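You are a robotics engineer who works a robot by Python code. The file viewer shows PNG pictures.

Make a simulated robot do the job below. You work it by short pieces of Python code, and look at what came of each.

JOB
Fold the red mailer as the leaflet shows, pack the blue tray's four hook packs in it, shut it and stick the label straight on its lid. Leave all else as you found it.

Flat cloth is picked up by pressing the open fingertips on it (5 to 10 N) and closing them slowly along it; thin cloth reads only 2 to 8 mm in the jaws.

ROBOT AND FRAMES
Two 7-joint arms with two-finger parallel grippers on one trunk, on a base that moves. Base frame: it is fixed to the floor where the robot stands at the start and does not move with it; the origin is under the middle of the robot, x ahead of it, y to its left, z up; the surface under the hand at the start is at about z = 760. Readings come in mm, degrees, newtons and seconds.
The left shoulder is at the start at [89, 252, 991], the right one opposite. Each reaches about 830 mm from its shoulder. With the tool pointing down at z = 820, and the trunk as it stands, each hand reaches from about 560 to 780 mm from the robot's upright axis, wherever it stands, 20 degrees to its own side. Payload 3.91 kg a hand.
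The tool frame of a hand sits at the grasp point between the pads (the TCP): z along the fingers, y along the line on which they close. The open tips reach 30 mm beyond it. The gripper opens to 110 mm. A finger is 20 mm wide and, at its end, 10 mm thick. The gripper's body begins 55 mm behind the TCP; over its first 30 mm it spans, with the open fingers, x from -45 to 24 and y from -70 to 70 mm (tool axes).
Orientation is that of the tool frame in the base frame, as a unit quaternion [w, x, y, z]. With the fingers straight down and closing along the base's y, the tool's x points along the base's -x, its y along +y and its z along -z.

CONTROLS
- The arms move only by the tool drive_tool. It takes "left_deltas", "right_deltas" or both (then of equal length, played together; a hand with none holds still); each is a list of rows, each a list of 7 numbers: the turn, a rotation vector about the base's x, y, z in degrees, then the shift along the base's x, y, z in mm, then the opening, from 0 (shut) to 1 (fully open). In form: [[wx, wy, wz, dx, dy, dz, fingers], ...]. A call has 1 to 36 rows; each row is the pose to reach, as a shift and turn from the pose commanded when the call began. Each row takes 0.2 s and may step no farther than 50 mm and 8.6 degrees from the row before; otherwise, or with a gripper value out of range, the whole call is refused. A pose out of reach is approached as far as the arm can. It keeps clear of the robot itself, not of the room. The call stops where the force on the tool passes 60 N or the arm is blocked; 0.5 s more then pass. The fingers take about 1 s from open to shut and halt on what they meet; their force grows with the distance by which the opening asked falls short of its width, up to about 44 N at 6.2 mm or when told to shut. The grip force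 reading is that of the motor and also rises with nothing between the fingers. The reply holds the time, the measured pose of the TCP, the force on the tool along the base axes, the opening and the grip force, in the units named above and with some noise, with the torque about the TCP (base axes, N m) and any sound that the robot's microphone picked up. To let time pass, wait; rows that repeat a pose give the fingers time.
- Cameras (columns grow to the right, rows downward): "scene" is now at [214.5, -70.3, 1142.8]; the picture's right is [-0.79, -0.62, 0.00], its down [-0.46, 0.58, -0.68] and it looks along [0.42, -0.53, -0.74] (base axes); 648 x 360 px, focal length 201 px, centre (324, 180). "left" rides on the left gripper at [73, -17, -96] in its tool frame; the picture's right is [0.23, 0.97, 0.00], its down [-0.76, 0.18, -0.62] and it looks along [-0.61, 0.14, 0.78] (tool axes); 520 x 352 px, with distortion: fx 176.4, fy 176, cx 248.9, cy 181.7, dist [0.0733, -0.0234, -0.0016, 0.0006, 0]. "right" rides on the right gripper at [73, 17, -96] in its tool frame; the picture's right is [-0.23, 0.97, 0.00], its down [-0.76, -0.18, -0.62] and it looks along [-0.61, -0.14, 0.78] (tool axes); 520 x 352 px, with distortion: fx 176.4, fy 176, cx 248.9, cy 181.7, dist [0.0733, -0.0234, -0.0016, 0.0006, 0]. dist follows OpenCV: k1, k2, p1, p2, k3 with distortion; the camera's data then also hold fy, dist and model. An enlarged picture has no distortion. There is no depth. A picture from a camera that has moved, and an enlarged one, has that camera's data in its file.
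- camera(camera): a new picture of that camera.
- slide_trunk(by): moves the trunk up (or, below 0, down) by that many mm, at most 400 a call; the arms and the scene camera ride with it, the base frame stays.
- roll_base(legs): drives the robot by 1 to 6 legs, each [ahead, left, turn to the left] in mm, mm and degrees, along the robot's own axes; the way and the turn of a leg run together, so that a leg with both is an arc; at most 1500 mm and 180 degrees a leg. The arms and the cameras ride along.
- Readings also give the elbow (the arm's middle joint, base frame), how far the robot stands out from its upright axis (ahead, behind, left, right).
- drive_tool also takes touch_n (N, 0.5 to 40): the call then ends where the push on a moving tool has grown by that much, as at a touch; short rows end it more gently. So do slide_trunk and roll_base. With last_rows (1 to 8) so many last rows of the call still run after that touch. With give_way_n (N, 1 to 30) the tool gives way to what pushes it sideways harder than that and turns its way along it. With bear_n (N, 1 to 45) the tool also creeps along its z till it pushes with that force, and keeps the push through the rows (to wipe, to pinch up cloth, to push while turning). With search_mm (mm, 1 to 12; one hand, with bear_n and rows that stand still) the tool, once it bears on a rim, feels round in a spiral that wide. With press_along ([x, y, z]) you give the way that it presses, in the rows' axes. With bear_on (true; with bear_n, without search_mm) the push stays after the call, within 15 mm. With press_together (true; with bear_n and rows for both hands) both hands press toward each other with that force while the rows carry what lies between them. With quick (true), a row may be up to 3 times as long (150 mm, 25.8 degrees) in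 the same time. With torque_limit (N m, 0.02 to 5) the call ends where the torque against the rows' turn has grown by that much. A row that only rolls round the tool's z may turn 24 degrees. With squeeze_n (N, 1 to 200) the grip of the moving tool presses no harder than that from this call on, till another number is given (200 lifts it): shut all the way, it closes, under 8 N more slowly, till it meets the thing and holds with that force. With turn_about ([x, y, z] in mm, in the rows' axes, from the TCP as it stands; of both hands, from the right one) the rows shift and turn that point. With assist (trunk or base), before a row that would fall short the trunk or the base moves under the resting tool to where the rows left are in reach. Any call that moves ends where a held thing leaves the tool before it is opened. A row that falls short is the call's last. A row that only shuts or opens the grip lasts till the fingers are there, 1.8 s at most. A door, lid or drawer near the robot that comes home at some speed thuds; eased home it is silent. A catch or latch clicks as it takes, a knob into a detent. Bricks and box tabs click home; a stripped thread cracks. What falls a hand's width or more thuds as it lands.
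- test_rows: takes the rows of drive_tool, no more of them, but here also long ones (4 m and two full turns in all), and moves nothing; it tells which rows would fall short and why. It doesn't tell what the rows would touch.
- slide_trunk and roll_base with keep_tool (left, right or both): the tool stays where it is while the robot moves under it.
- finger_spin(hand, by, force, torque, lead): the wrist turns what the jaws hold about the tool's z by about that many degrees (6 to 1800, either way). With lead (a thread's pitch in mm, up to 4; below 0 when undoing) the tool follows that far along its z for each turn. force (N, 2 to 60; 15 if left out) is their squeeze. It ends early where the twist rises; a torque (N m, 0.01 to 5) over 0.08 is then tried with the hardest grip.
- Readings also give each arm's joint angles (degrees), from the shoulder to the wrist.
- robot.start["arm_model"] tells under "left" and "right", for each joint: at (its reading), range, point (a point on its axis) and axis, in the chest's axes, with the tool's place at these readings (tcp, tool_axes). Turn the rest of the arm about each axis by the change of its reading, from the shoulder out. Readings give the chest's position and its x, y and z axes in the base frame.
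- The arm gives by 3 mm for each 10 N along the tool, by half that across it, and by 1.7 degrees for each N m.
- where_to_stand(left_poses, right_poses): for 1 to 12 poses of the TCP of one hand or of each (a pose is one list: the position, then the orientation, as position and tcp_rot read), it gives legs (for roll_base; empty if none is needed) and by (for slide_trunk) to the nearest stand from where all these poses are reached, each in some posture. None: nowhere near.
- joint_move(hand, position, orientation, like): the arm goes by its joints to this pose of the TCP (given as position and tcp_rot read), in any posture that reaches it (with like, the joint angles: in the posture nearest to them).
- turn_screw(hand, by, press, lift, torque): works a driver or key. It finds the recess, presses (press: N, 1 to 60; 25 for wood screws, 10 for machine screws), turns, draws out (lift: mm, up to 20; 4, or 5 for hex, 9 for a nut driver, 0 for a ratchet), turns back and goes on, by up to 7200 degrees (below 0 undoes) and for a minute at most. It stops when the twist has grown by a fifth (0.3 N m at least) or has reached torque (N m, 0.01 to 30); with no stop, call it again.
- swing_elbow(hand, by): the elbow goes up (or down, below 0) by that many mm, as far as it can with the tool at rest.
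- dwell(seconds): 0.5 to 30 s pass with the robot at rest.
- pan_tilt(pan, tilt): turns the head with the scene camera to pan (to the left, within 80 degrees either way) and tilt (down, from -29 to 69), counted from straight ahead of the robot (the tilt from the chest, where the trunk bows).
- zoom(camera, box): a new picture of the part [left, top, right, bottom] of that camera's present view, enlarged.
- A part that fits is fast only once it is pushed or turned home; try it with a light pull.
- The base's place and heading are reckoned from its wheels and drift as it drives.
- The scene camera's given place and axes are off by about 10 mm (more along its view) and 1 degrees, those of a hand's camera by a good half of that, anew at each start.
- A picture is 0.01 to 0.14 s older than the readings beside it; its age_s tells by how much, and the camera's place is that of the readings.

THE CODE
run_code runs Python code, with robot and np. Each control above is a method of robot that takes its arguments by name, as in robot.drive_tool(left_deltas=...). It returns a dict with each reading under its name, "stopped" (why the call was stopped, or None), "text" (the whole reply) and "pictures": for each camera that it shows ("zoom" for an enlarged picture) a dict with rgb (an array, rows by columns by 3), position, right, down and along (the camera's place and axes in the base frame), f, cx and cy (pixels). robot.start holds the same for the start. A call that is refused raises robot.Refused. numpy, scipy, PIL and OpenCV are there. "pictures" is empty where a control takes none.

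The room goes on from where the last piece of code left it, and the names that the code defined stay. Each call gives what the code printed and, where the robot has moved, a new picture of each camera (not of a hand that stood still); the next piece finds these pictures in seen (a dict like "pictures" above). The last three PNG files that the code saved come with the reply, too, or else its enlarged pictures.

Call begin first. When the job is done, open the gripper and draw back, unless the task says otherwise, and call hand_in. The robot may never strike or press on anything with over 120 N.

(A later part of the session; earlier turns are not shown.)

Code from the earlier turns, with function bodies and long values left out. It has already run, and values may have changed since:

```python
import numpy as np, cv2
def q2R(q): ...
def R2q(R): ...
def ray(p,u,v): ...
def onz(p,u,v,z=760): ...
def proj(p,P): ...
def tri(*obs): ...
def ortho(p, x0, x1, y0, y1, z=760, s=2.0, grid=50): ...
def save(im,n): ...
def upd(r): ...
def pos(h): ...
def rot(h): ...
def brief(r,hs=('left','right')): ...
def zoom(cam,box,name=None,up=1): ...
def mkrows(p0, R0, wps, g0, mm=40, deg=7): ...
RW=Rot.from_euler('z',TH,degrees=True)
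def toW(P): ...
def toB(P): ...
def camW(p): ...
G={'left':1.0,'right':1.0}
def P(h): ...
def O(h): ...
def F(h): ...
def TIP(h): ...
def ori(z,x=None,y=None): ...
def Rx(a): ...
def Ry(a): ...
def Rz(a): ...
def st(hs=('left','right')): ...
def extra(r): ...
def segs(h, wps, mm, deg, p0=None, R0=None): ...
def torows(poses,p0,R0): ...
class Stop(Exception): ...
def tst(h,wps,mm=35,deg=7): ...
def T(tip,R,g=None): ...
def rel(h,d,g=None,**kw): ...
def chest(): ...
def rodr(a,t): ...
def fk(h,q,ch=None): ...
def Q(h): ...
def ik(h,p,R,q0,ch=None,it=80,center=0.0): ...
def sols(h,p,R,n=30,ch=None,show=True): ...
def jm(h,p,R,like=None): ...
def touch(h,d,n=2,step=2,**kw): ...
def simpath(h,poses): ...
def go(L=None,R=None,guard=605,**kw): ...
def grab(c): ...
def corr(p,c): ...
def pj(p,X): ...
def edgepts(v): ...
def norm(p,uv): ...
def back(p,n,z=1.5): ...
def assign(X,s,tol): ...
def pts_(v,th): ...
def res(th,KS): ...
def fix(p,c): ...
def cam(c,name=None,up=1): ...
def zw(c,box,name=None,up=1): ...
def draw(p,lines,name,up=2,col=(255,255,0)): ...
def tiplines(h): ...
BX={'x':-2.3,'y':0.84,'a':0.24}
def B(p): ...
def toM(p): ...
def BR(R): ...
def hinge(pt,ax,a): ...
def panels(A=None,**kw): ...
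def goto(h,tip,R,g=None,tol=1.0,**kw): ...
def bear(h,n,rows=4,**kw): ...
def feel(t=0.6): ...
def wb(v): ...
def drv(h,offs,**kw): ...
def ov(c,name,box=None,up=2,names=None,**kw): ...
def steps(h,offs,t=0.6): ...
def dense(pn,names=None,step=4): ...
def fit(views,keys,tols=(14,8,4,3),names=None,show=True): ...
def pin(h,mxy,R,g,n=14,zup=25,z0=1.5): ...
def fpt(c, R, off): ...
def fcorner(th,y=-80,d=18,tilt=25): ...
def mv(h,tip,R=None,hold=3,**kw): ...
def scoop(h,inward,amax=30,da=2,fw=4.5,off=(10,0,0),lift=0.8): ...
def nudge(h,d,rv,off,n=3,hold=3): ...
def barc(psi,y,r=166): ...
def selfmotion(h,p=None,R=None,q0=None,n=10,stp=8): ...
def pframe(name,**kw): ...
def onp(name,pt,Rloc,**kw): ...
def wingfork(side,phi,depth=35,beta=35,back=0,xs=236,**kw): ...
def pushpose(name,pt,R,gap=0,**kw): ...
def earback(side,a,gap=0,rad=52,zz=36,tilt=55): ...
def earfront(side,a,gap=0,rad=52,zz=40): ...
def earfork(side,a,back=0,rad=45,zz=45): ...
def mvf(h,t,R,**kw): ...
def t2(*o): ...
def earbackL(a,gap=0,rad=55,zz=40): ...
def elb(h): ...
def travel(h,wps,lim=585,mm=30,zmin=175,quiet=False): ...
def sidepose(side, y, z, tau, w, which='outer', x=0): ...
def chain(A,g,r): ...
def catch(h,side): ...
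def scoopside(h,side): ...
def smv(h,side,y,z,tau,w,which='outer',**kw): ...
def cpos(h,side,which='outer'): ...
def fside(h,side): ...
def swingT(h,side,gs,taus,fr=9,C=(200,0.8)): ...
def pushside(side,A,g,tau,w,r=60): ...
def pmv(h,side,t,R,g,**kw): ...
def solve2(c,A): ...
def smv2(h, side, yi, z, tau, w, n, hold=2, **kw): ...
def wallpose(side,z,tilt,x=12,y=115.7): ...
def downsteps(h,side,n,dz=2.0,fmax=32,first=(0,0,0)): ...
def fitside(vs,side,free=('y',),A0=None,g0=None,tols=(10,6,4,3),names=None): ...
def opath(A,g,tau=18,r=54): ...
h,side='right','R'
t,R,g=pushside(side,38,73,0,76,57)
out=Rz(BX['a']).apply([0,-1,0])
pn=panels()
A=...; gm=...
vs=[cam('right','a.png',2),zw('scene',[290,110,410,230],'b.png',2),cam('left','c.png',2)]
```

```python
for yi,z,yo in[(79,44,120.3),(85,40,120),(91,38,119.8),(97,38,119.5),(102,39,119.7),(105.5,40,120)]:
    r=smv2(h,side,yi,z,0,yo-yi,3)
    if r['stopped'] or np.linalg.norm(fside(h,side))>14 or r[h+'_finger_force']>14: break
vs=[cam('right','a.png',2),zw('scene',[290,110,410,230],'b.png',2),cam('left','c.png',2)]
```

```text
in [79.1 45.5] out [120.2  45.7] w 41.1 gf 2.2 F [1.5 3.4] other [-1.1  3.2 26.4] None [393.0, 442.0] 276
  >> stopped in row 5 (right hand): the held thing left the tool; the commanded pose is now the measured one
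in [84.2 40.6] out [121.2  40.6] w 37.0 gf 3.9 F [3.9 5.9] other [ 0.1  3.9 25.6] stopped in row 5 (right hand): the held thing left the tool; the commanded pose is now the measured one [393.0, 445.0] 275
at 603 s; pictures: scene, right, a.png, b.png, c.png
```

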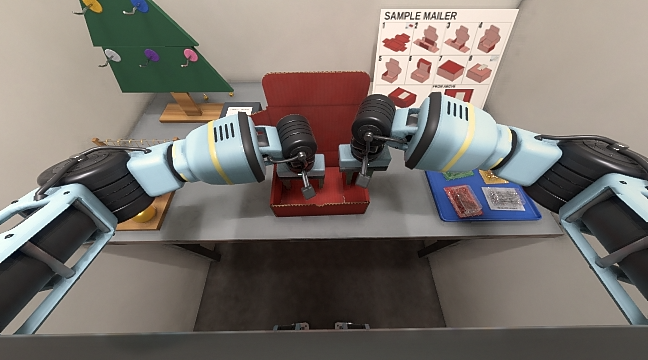

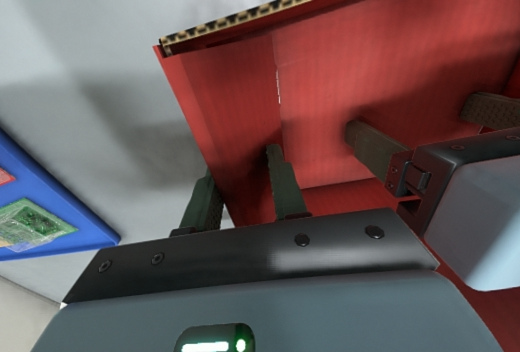

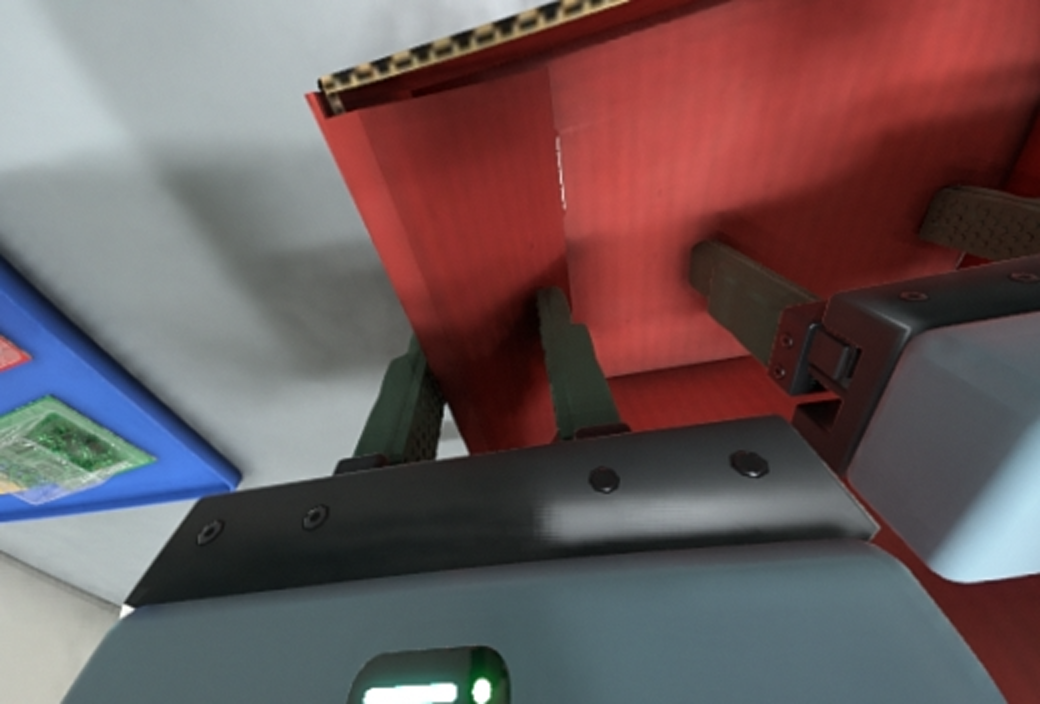

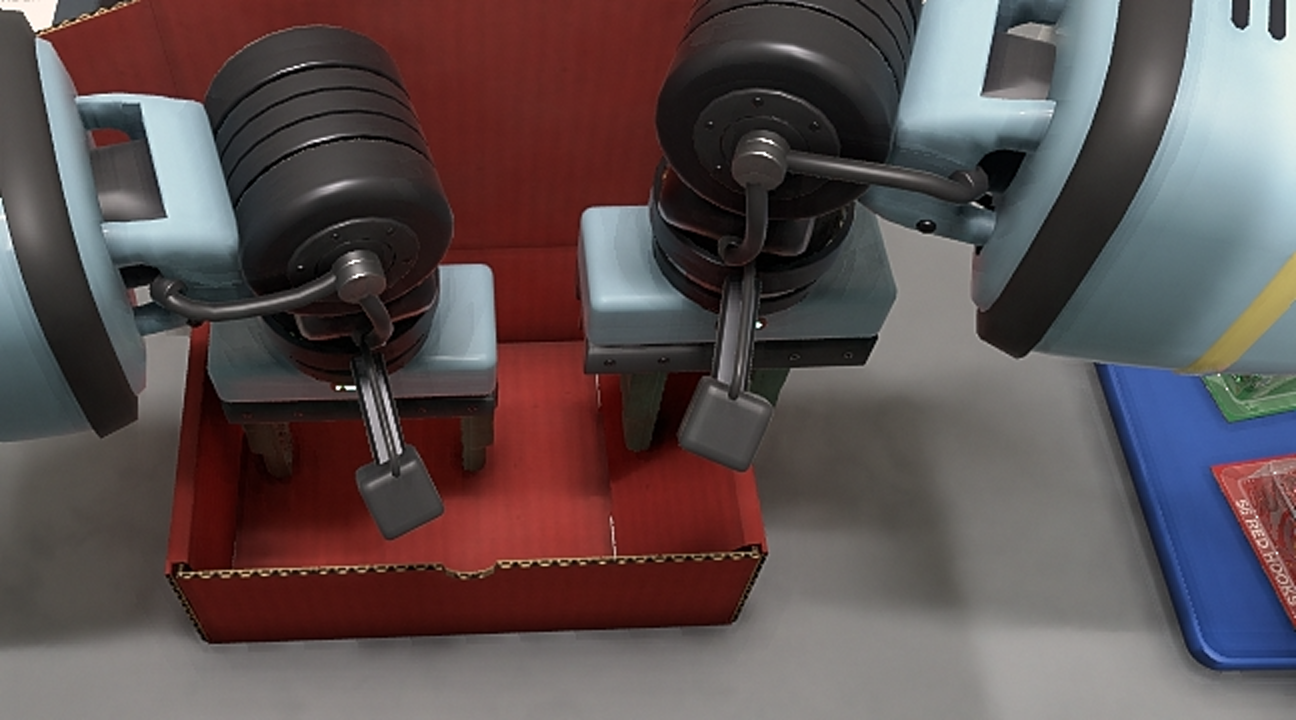

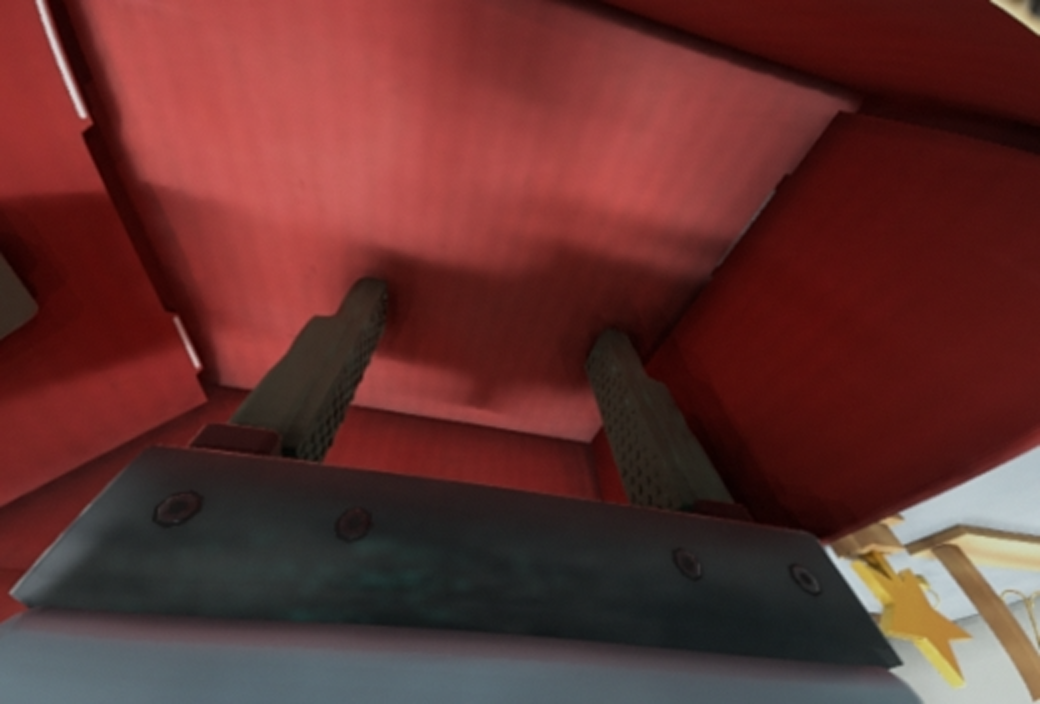

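```python
for yi,z,yo in[(91,39,120.3),(97,39,120),(102,39.5,120),(105.5,40,120)]:
    r=smv2(h,side,yi,z,0,yo-yi,3)
    if (r['stopped'] and 'held' not in r['stopped']) or np.linalg.norm(fside(h,side))>16 or r[h+'_finger_force']>16: break
vs=[cam('right','a.png',2),zw('scene',[290,110,410,230],'b.png',2),cam('left','c.png',2)]
```

```text
>> stopped in row 4 (right hand): the held thing left the tool; the commanded pose is now the measured one
in [89.3 40.5] out [121.8  40.5] w 32.5 gf 0.8 F [-2.  -0.1] other [-1.1  2.2 26.4] stopped in row 4 (right hand): the held thing left the tool; the commanded pose is now the measured one [393.0, 447.0] 274
  >> stopped in row 4 (right hand): the held thing left the tool; the commanded pose is now the measured one
in [94.8 40.6] out [121.3  40.6] w 26.5 gf 1.1 F [-1.7  0.9] other [-1.   2.2 26.5] stopped in row 4 (right hand): the held thing left the tool; the commanded pose is now the measured one [393.0, 450.0] 275
in [100.7  40.8] out [121.1  40.6] w 20.4 gf 20.0 F [-0.7  4.3] other [-0.9  2.6 25.9] None [393.0, 453.0] 273
at 607 s; pictures: scene, right, a.png, b.png, c.png
```

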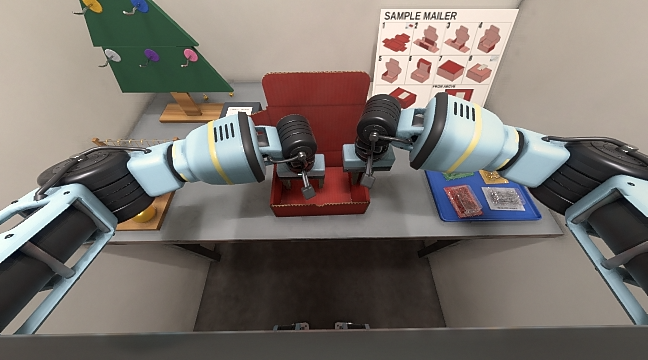

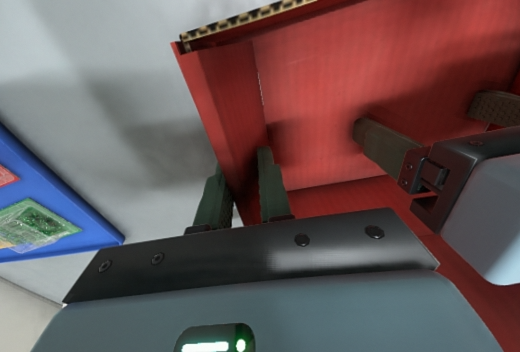

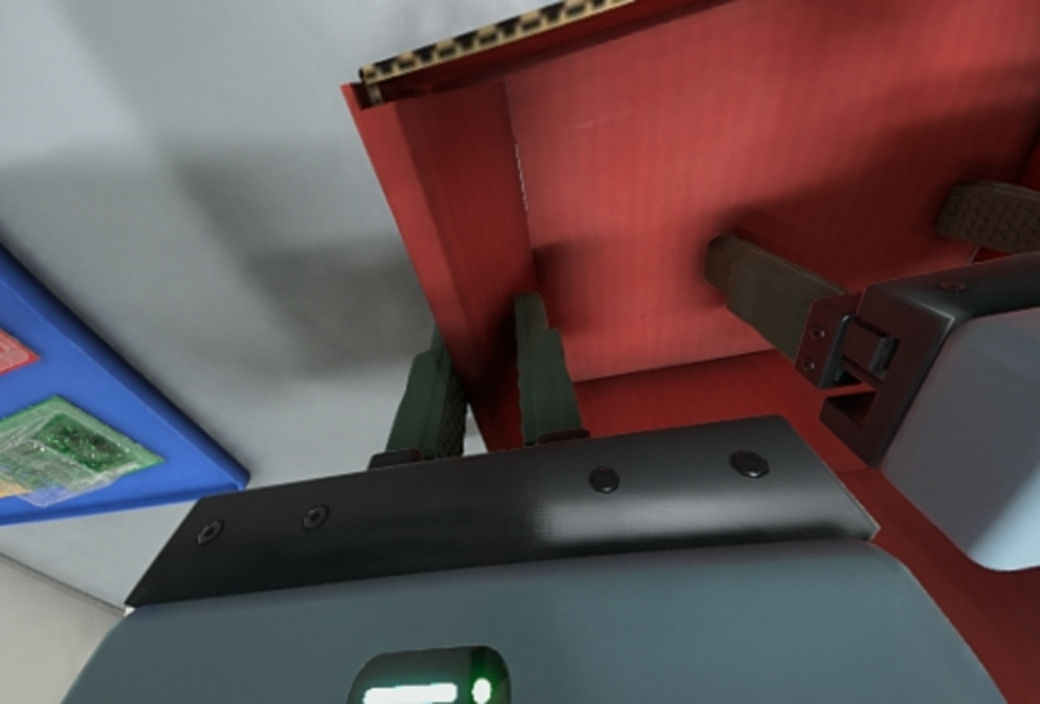

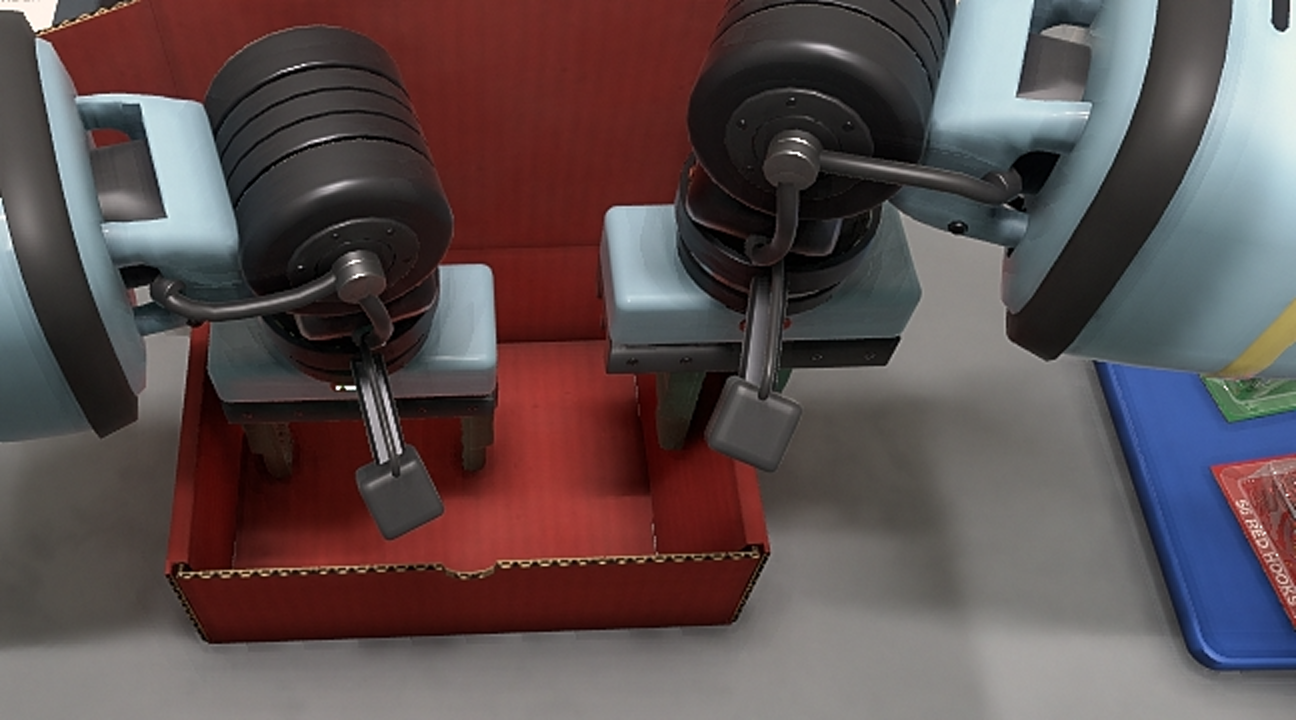

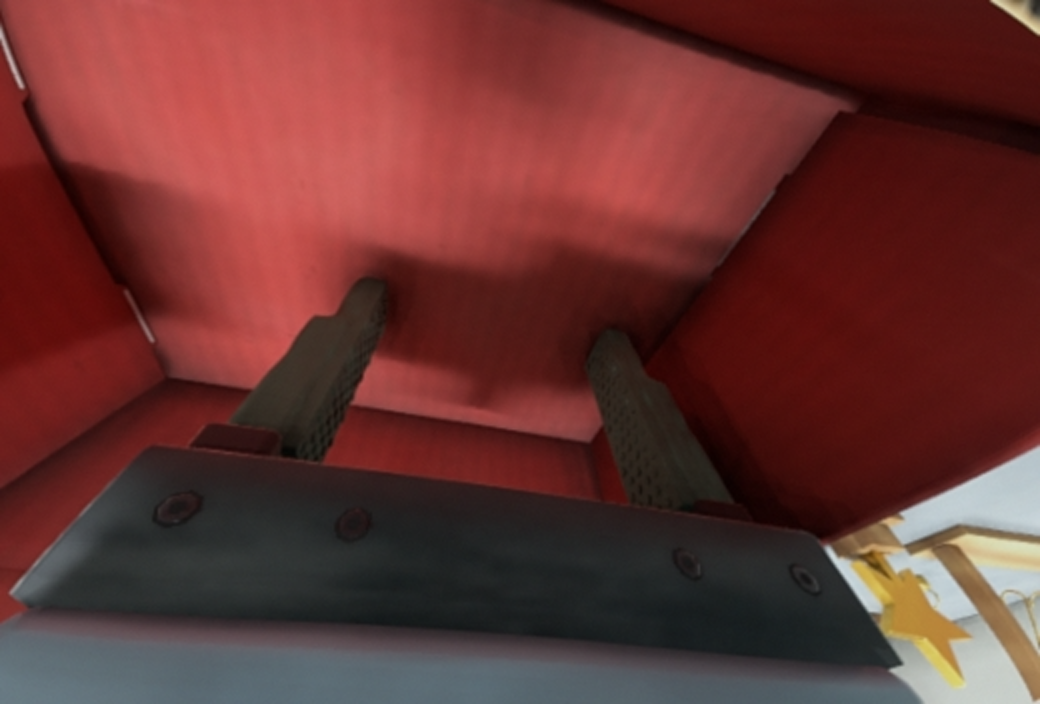

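```python
p1=zw('right',[150,10,330,140],'a.png',2);p2=zw('left',[0,0,200,230],'b.png',2);p3=zw('scene',[335,165,385,220],'c.png',2)
# where would the tab edge be if it lay on the floor?
pl=cam('left')
for u,v in[(22,88),(127,292),(152,340),(160,378)]:
    print([toM(onz(pl,u/2,v/2,z)).round(1) for z in(2,6,10)])
```

```text
[array([-27.8, -89.3,   2. ]), array([-29.3, -85.2,   6. ]), array([-30.7, -81.1,  10. ])]
[array([ 32.7, -89.2,   2. ]), array([ 29.1, -85.1,   6. ]), array([ 25.4, -81. ,  10. ])]
[array([ 55.7, -89.7,   2. ]), array([ 51.2, -85.6,   6. ]), array([ 46.7, -81.5,  10. ])]
[array([ 79.4, -95. ,   2. ]), array([ 74.1, -90.8,   6. ]), array([ 68.8, -86.5,  10. ])]
at 607 s; pictures: a.png, b.png, c.png
```

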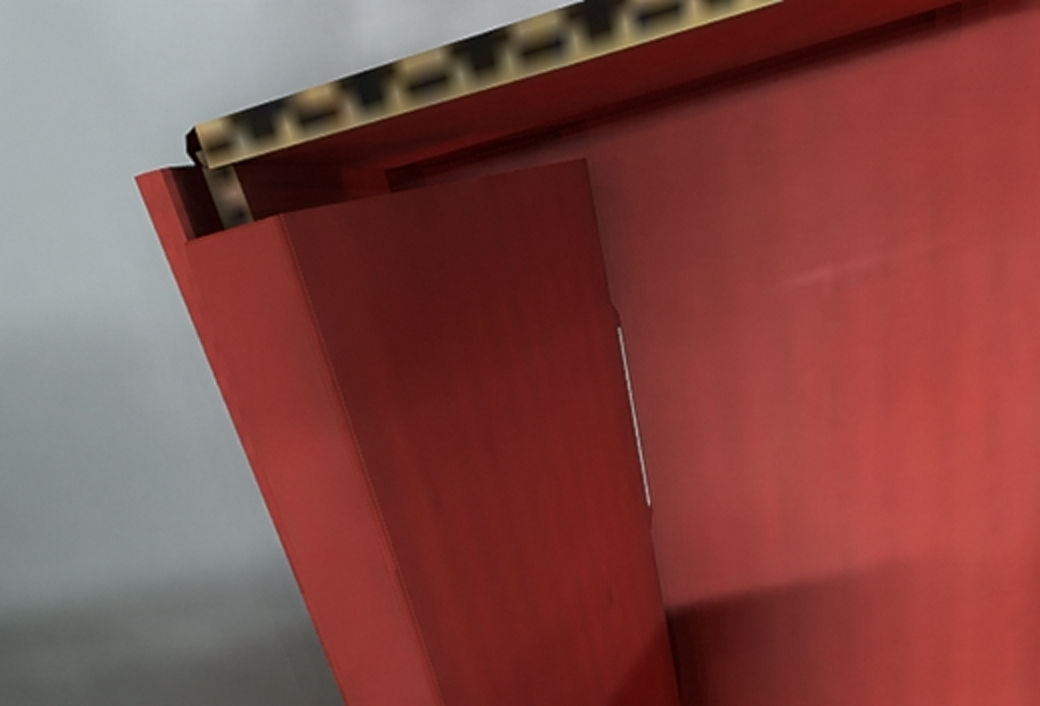

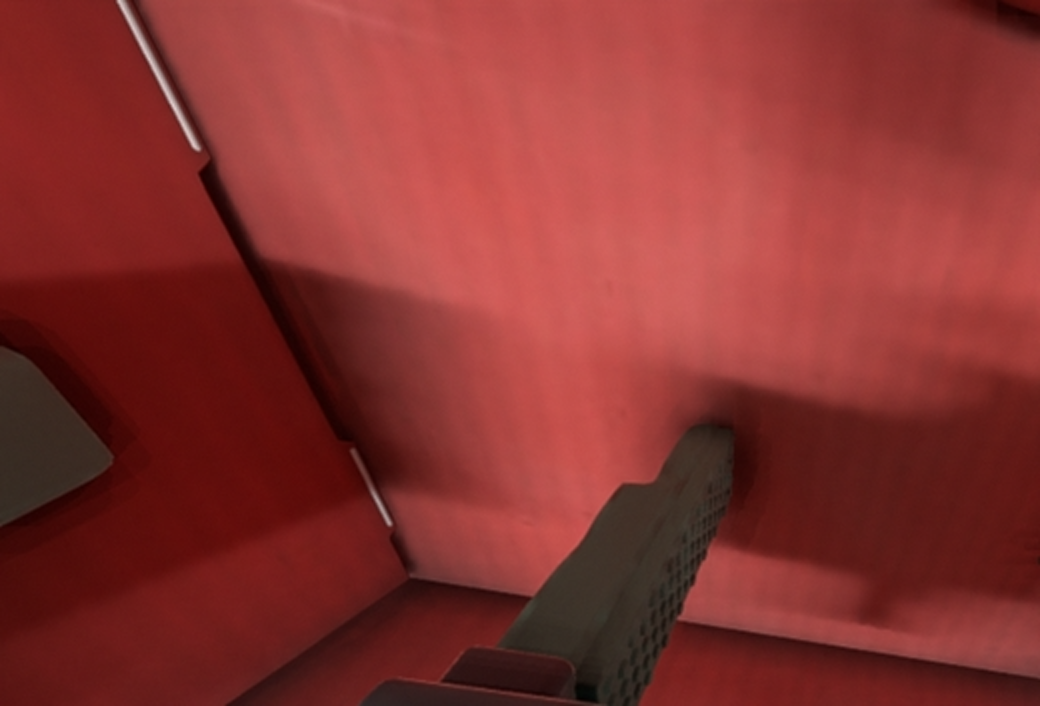

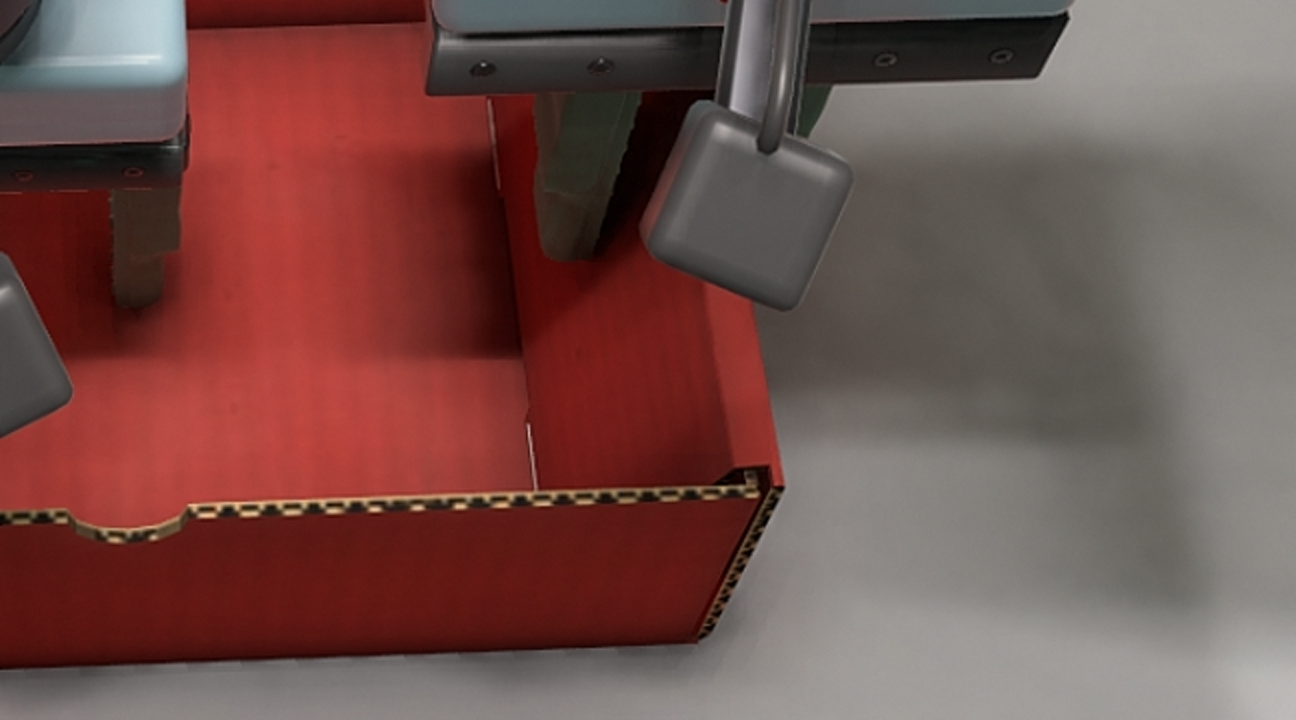

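```python
for yi,z,yo in[(102,42,120.3),(104,42.5,120.2),(106,43,120.2),(108,43,120.2)]:
    r=smv2(h,side,yi,z,0,yo-yi,2,hold=3)
    if (r['stopped'] and 'held' not in r['stopped']) or np.linalg.norm(fside(h,side))>16 or r[h+'_finger_force']>27: break
p1=zw('right',[150,10,330,140],'a.png',2);p2=zw('left',[0,0,200,230],'b.png',2);p3=zw('scene',[335,165,385,220],'c.png',2)
```

```text
in [100.9  40.8] out [121.4  40.6] w 20.5 gf 19.7 F [-2.4  0.2] other [-1.5  2.8 26.5] None [393.0, 453.0] 272
in [101.6  41.5] out [121.6  41.3] w 20.0 gf 25.1 F [-2.6 -2.4] other [-1.8  3.  26.4] None [393.0, 453.0] 271
in [103.8  42.5] out [121.2  42.7] w 17.4 gf 21.3 F [-2.9 -3.6] other [-2.3  2.  26.2] None [393.0, 451.0] 276
in [104.8  43.2] out [119.7  43.2] w 14.9 gf 17.1 F [-4.9 -4.1] other [-2.   1.6 26.4] None [393.0, 453.0] 277
at 611 s; pictures: scene, right, a.png, b.png, c.png
```

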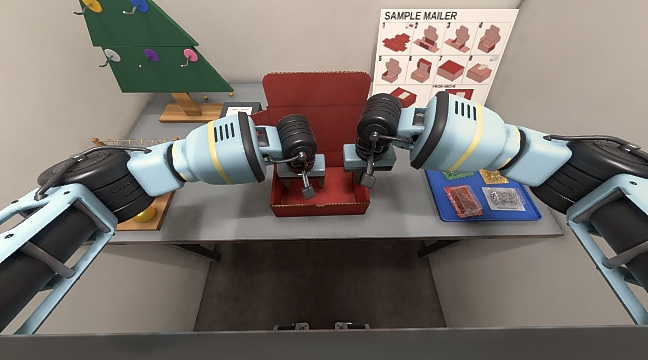

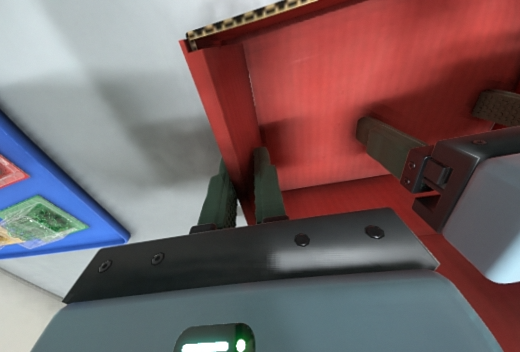

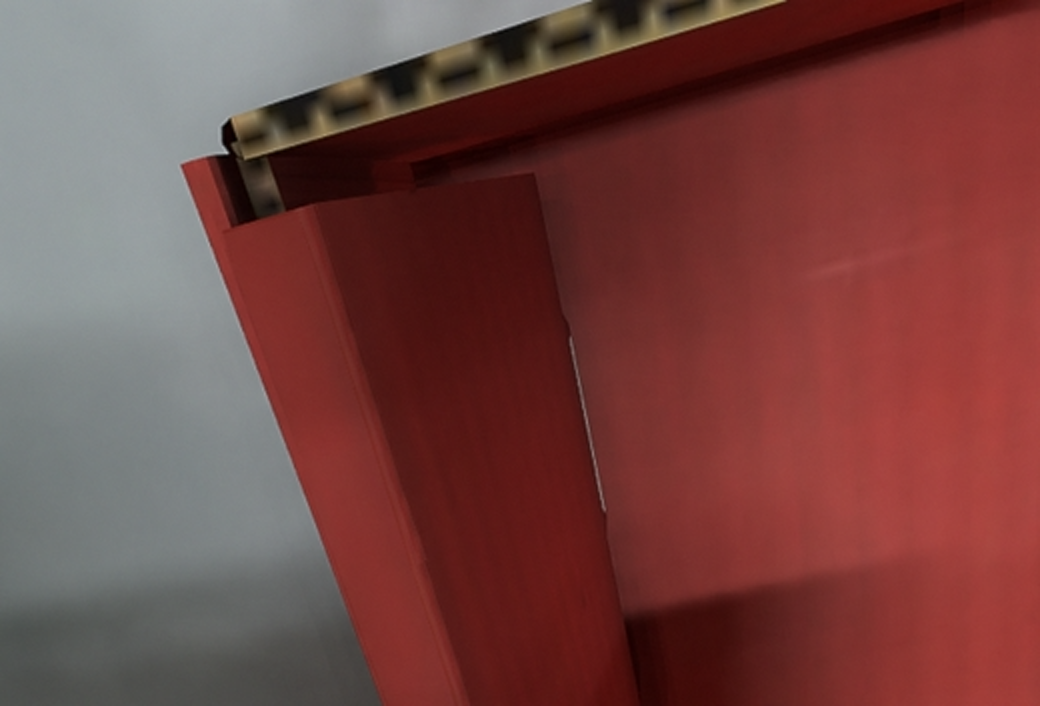

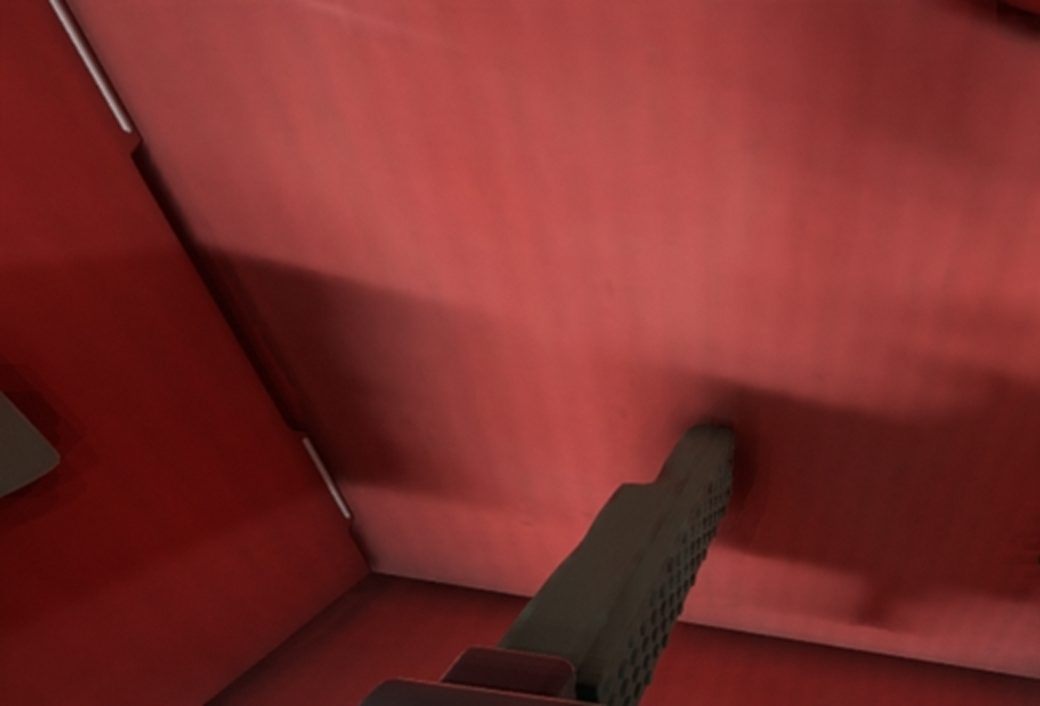

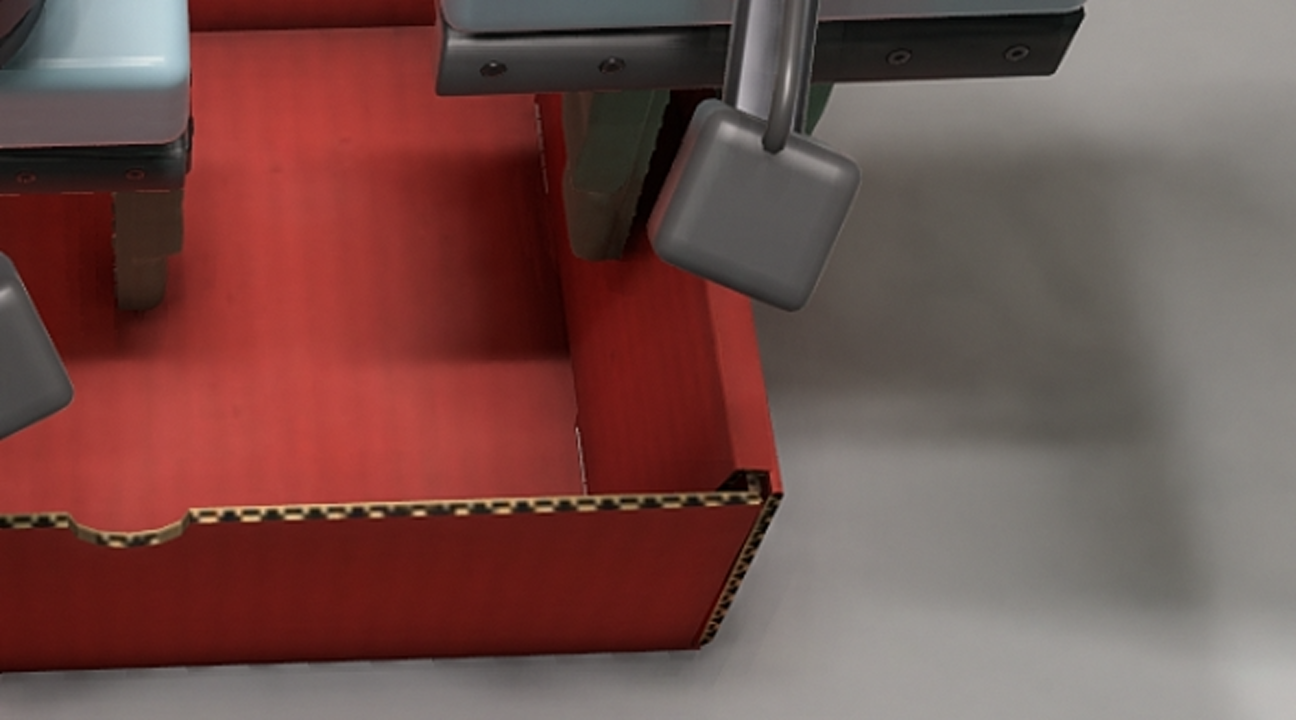

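```python
for yi,z,yo in[(110,43,120.6),(112,43,121)]:
    r=smv2(h,side,yi,z,0,yo-yi,2,hold=3)
    if (r['stopped'] and 'held' not in r['stopped']) or np.linalg.norm(fside(h,side))>16 or r[h+'_finger_force']>27: break
p1=zw('right',[150,10,330,140],'a.png',2);p2=zw('left',[0,0,200,230],'b.png',2);p3=zw('scene',[335,165,385,220],'c.png',2)
```

```text
in [108.7  43.6] out [121.4  43.6] w 12.7 gf 16.1 F [-6.7  0.2] other [-0.9  0.5 25.9] None [393.0, 456.0] 273
in [110.8  44.1] out [122.2  44.1] w 11.4 gf 20.6 F [-10.4   0.7] other [-1.3 -0.1 26.1] None [393.0, 457.0] 276
at 613 s; pictures: scene, right, a.png, b.png, c.png
```

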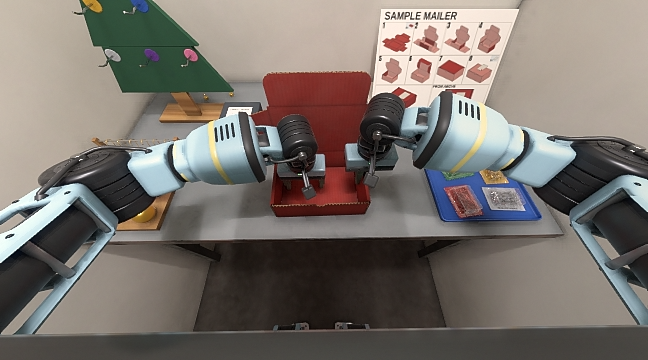

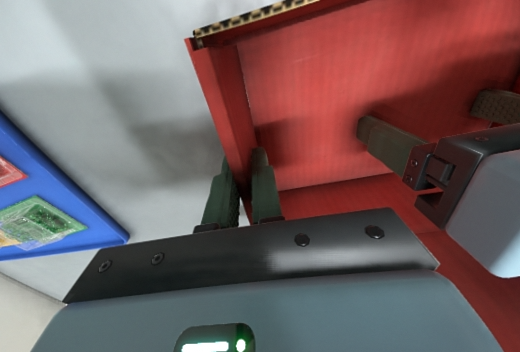

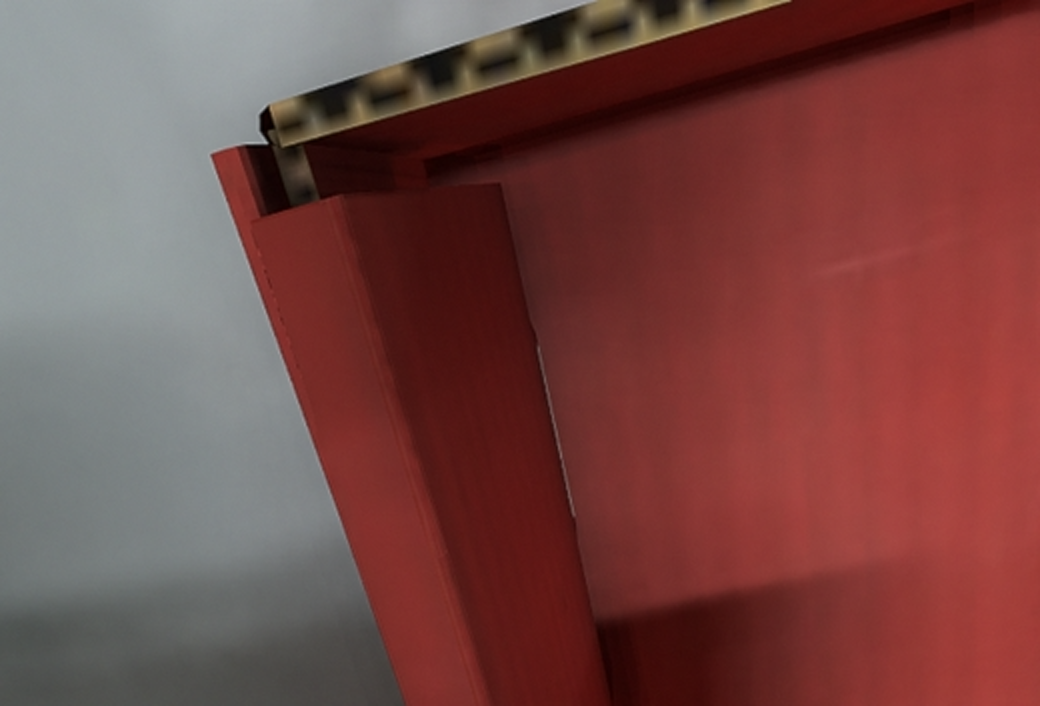

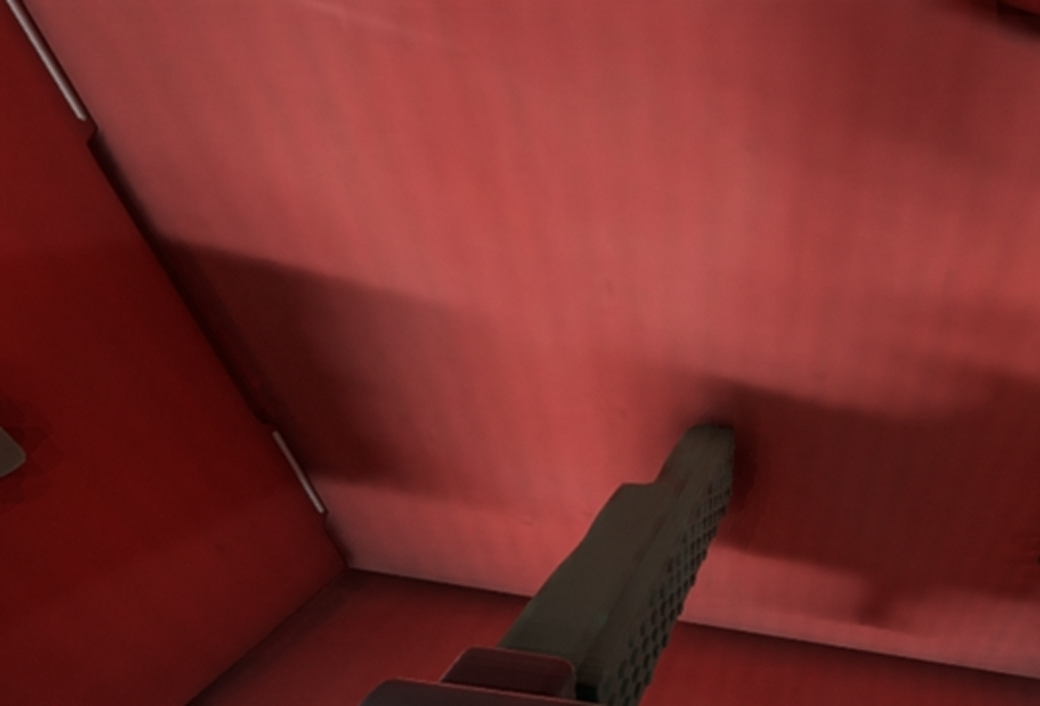

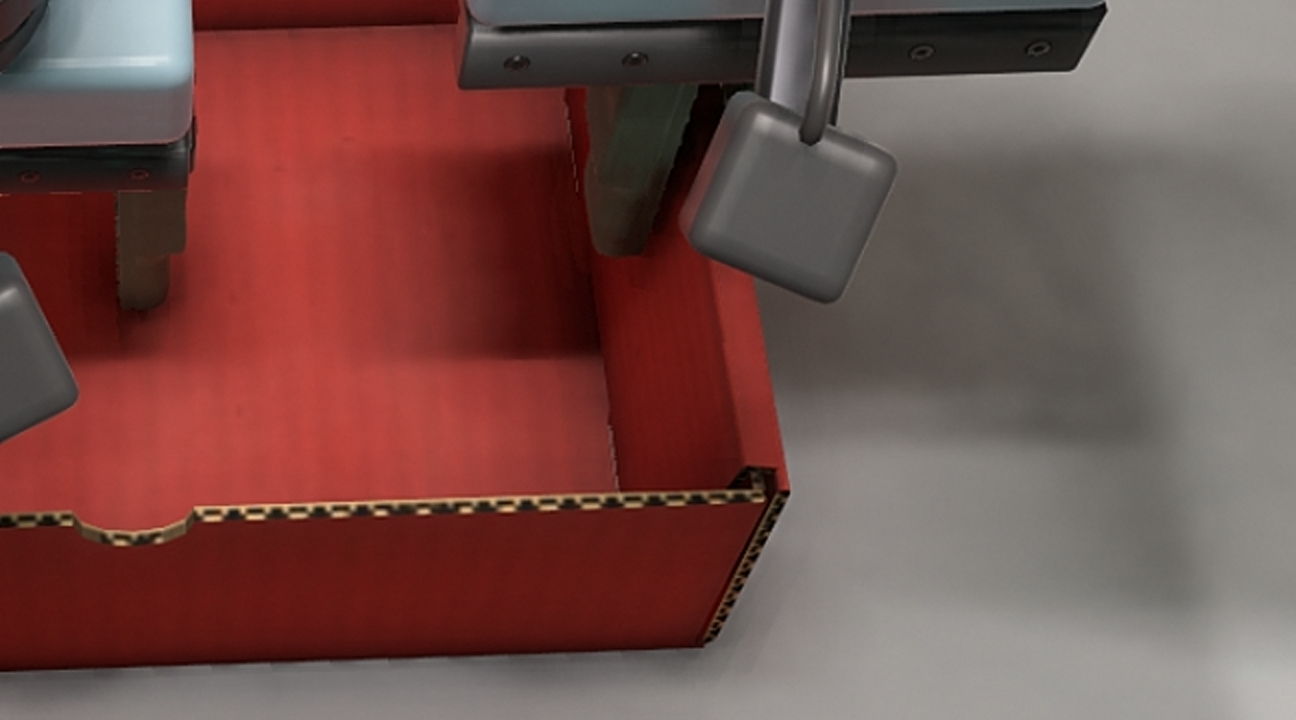

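```python
r=smv2(h,side,107,43,0,15,2,hold=3)
t,R=wallpose(side,30,25,y=114.3);mvf(h,t,R,mm=4,deg=3)
print(toM(TIP(h)),fside(h,side))
r=upd(robot.drive_tool(right_deltas=[[0,0,0,0,0,0,9.8/110]]*4));extra(r);G[h]=9.8/110
print(toM(TIP(h)),r['right_width'],r['right_finger_force'],fside(h,side))
p1=zw('right',[120,40,330,190],'a.png',2);p2=zw('left',[0,0,200,230],'b.png',2);p3=zw('scene',[335,165,385,220],'c.png',2)
```

```text
in [109.8  43.8] out [124.8  44.2] w 15.0 gf 2.0 F [-3.4  2.5] other [-1.1  0.8 25.7] None [392.0, 453.0] 276
tip [  -4.9 -107.9   30.5] F [-0.7  1.1  0.9] other [-1.3  1.2 25.6] None
[  11.9 -114.6   30.5] [-1.1  0.9]
[  12.  -114.8   30.6] 11.0 14.3 [0.1 0.7]
at 618 s; pictures: scene, right, a.png, b.png, c.png
```

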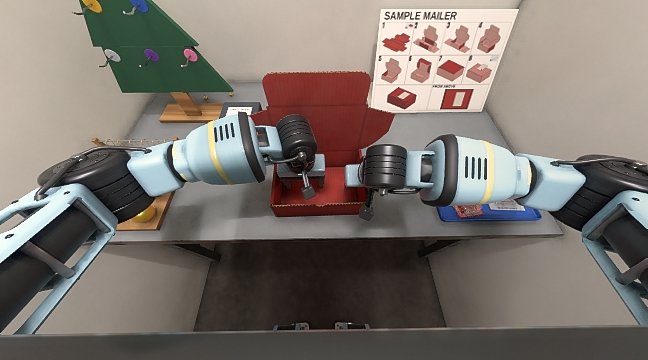

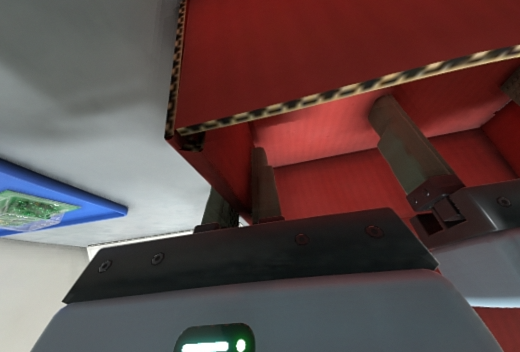

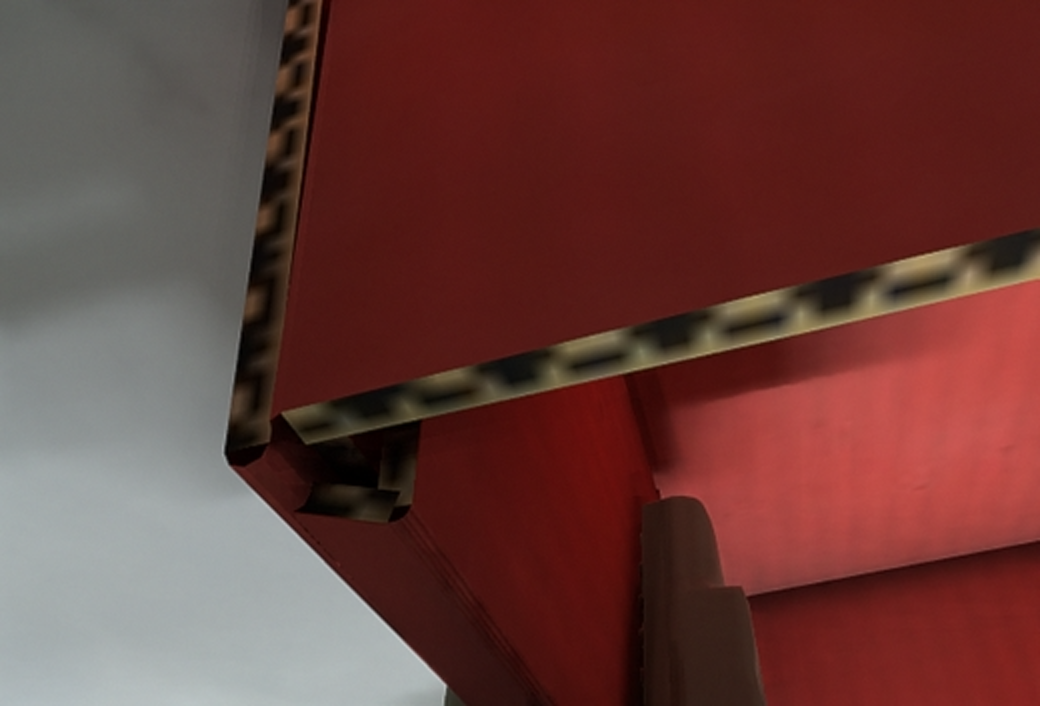

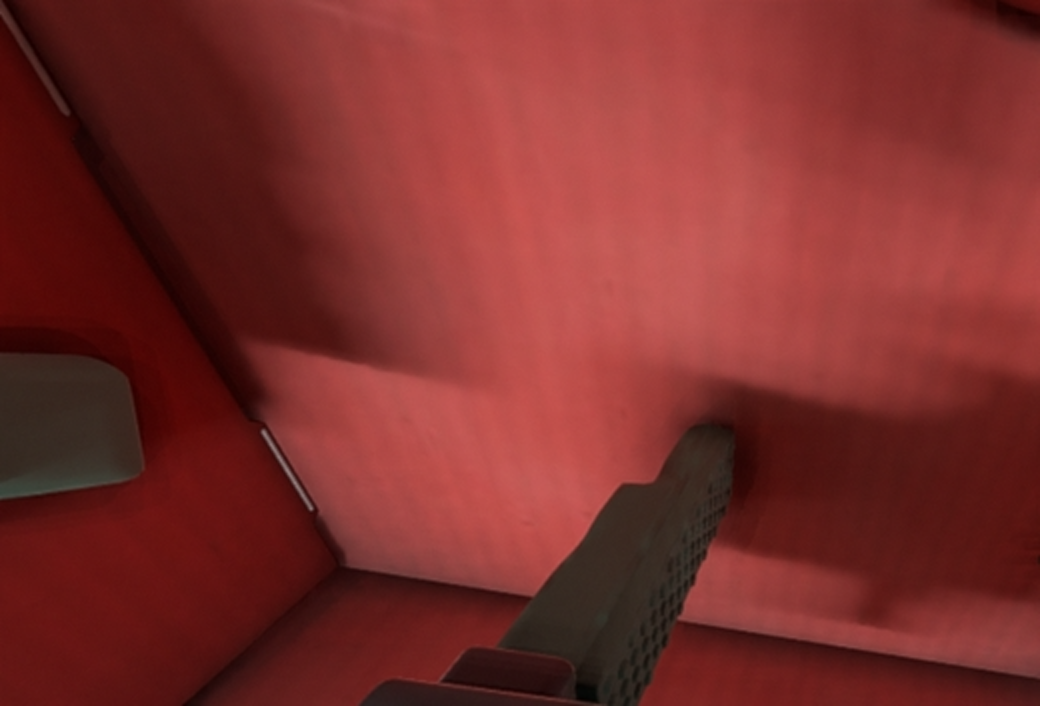

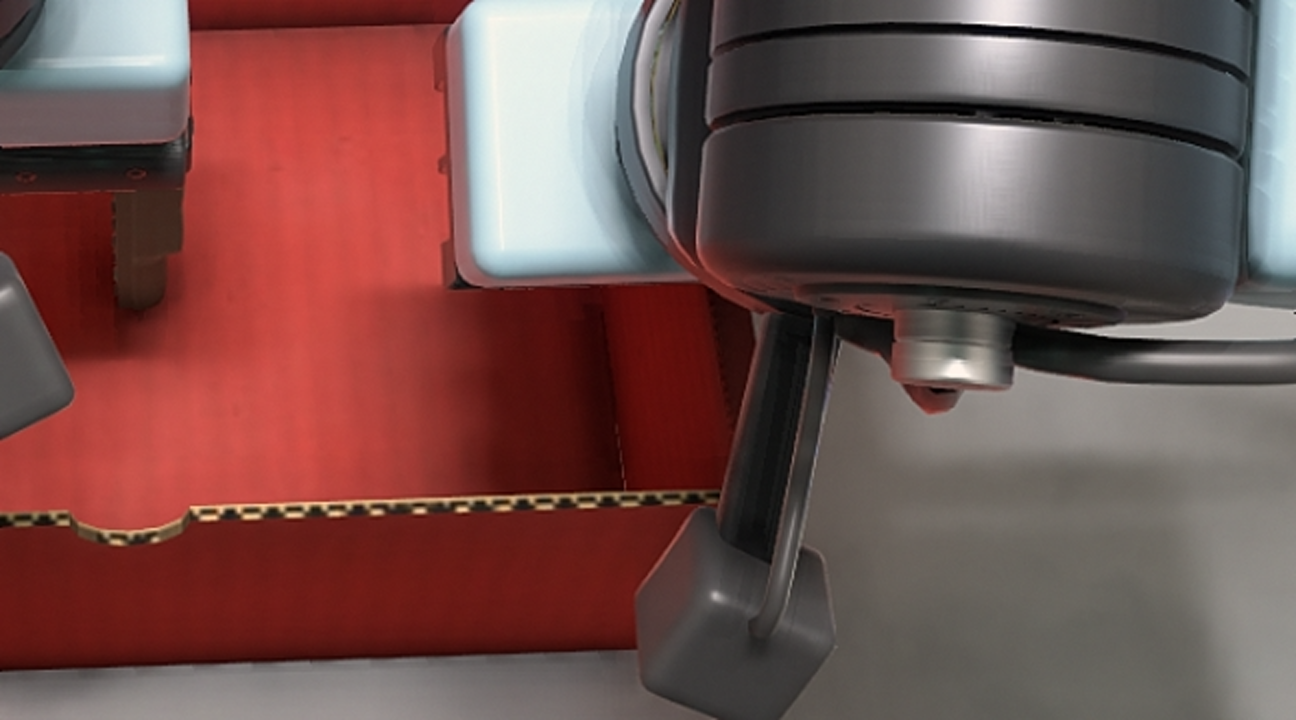

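```python
def grip(h,w,n=4,**kw):
    r=upd(robot.drive_tool(**{h+'_deltas':[[0,0,0,0,0,0,w/110]]*n},**kw));extra(r);G[h]=w/110
    print('grip',toM(TIP(h)),r[h+'_width'],r[h+'_finger_force'],RW.inv().apply(r.get(h+'_mean force',r[h+'_force'])),r['stopped']);return r
grip(h,14)
t,R=wallpose(side,21,25,y=114.8);mvf(h,t,R,mm=3,deg=3)
grip(h,9.5)
p2=zw('left',[0,0,200,230],'a.png',2)
downsteps(h,side,4,dz=2.0,fmax=28)
p2=zw('left',[0,0,200,230],'b.png',2);p3=zw('scene',[335,165,385,220],'c.png',2)
```

```text
grip [  11.8 -114.7   30.5] 14.3 0.1 [ 0.4 -0.6  0.7] None
tip [  -4.4 -109.5   18.4] F [-0.3  0.2  0.1] other [-1.4  1.  25.9] None
  >> heard: click, click, click, click
  >> stopped in row 4 (right hand): the held thing left the tool; the commanded pose is now the measured one
grip [  11.5 -116.2   18.3] 9.7 2.8 [ 0.3 -1.6  0.5] stopped in row 4 (right hand): the held thing left the tool; the commanded pose is now the measured one
  >> heard: click, click, click, click
[  12.1 -116.8   18. ] 9.7 2.5 [1.  2.6] None
at 623 s; pictures: scene, right, a.png, b.png, c.png
```

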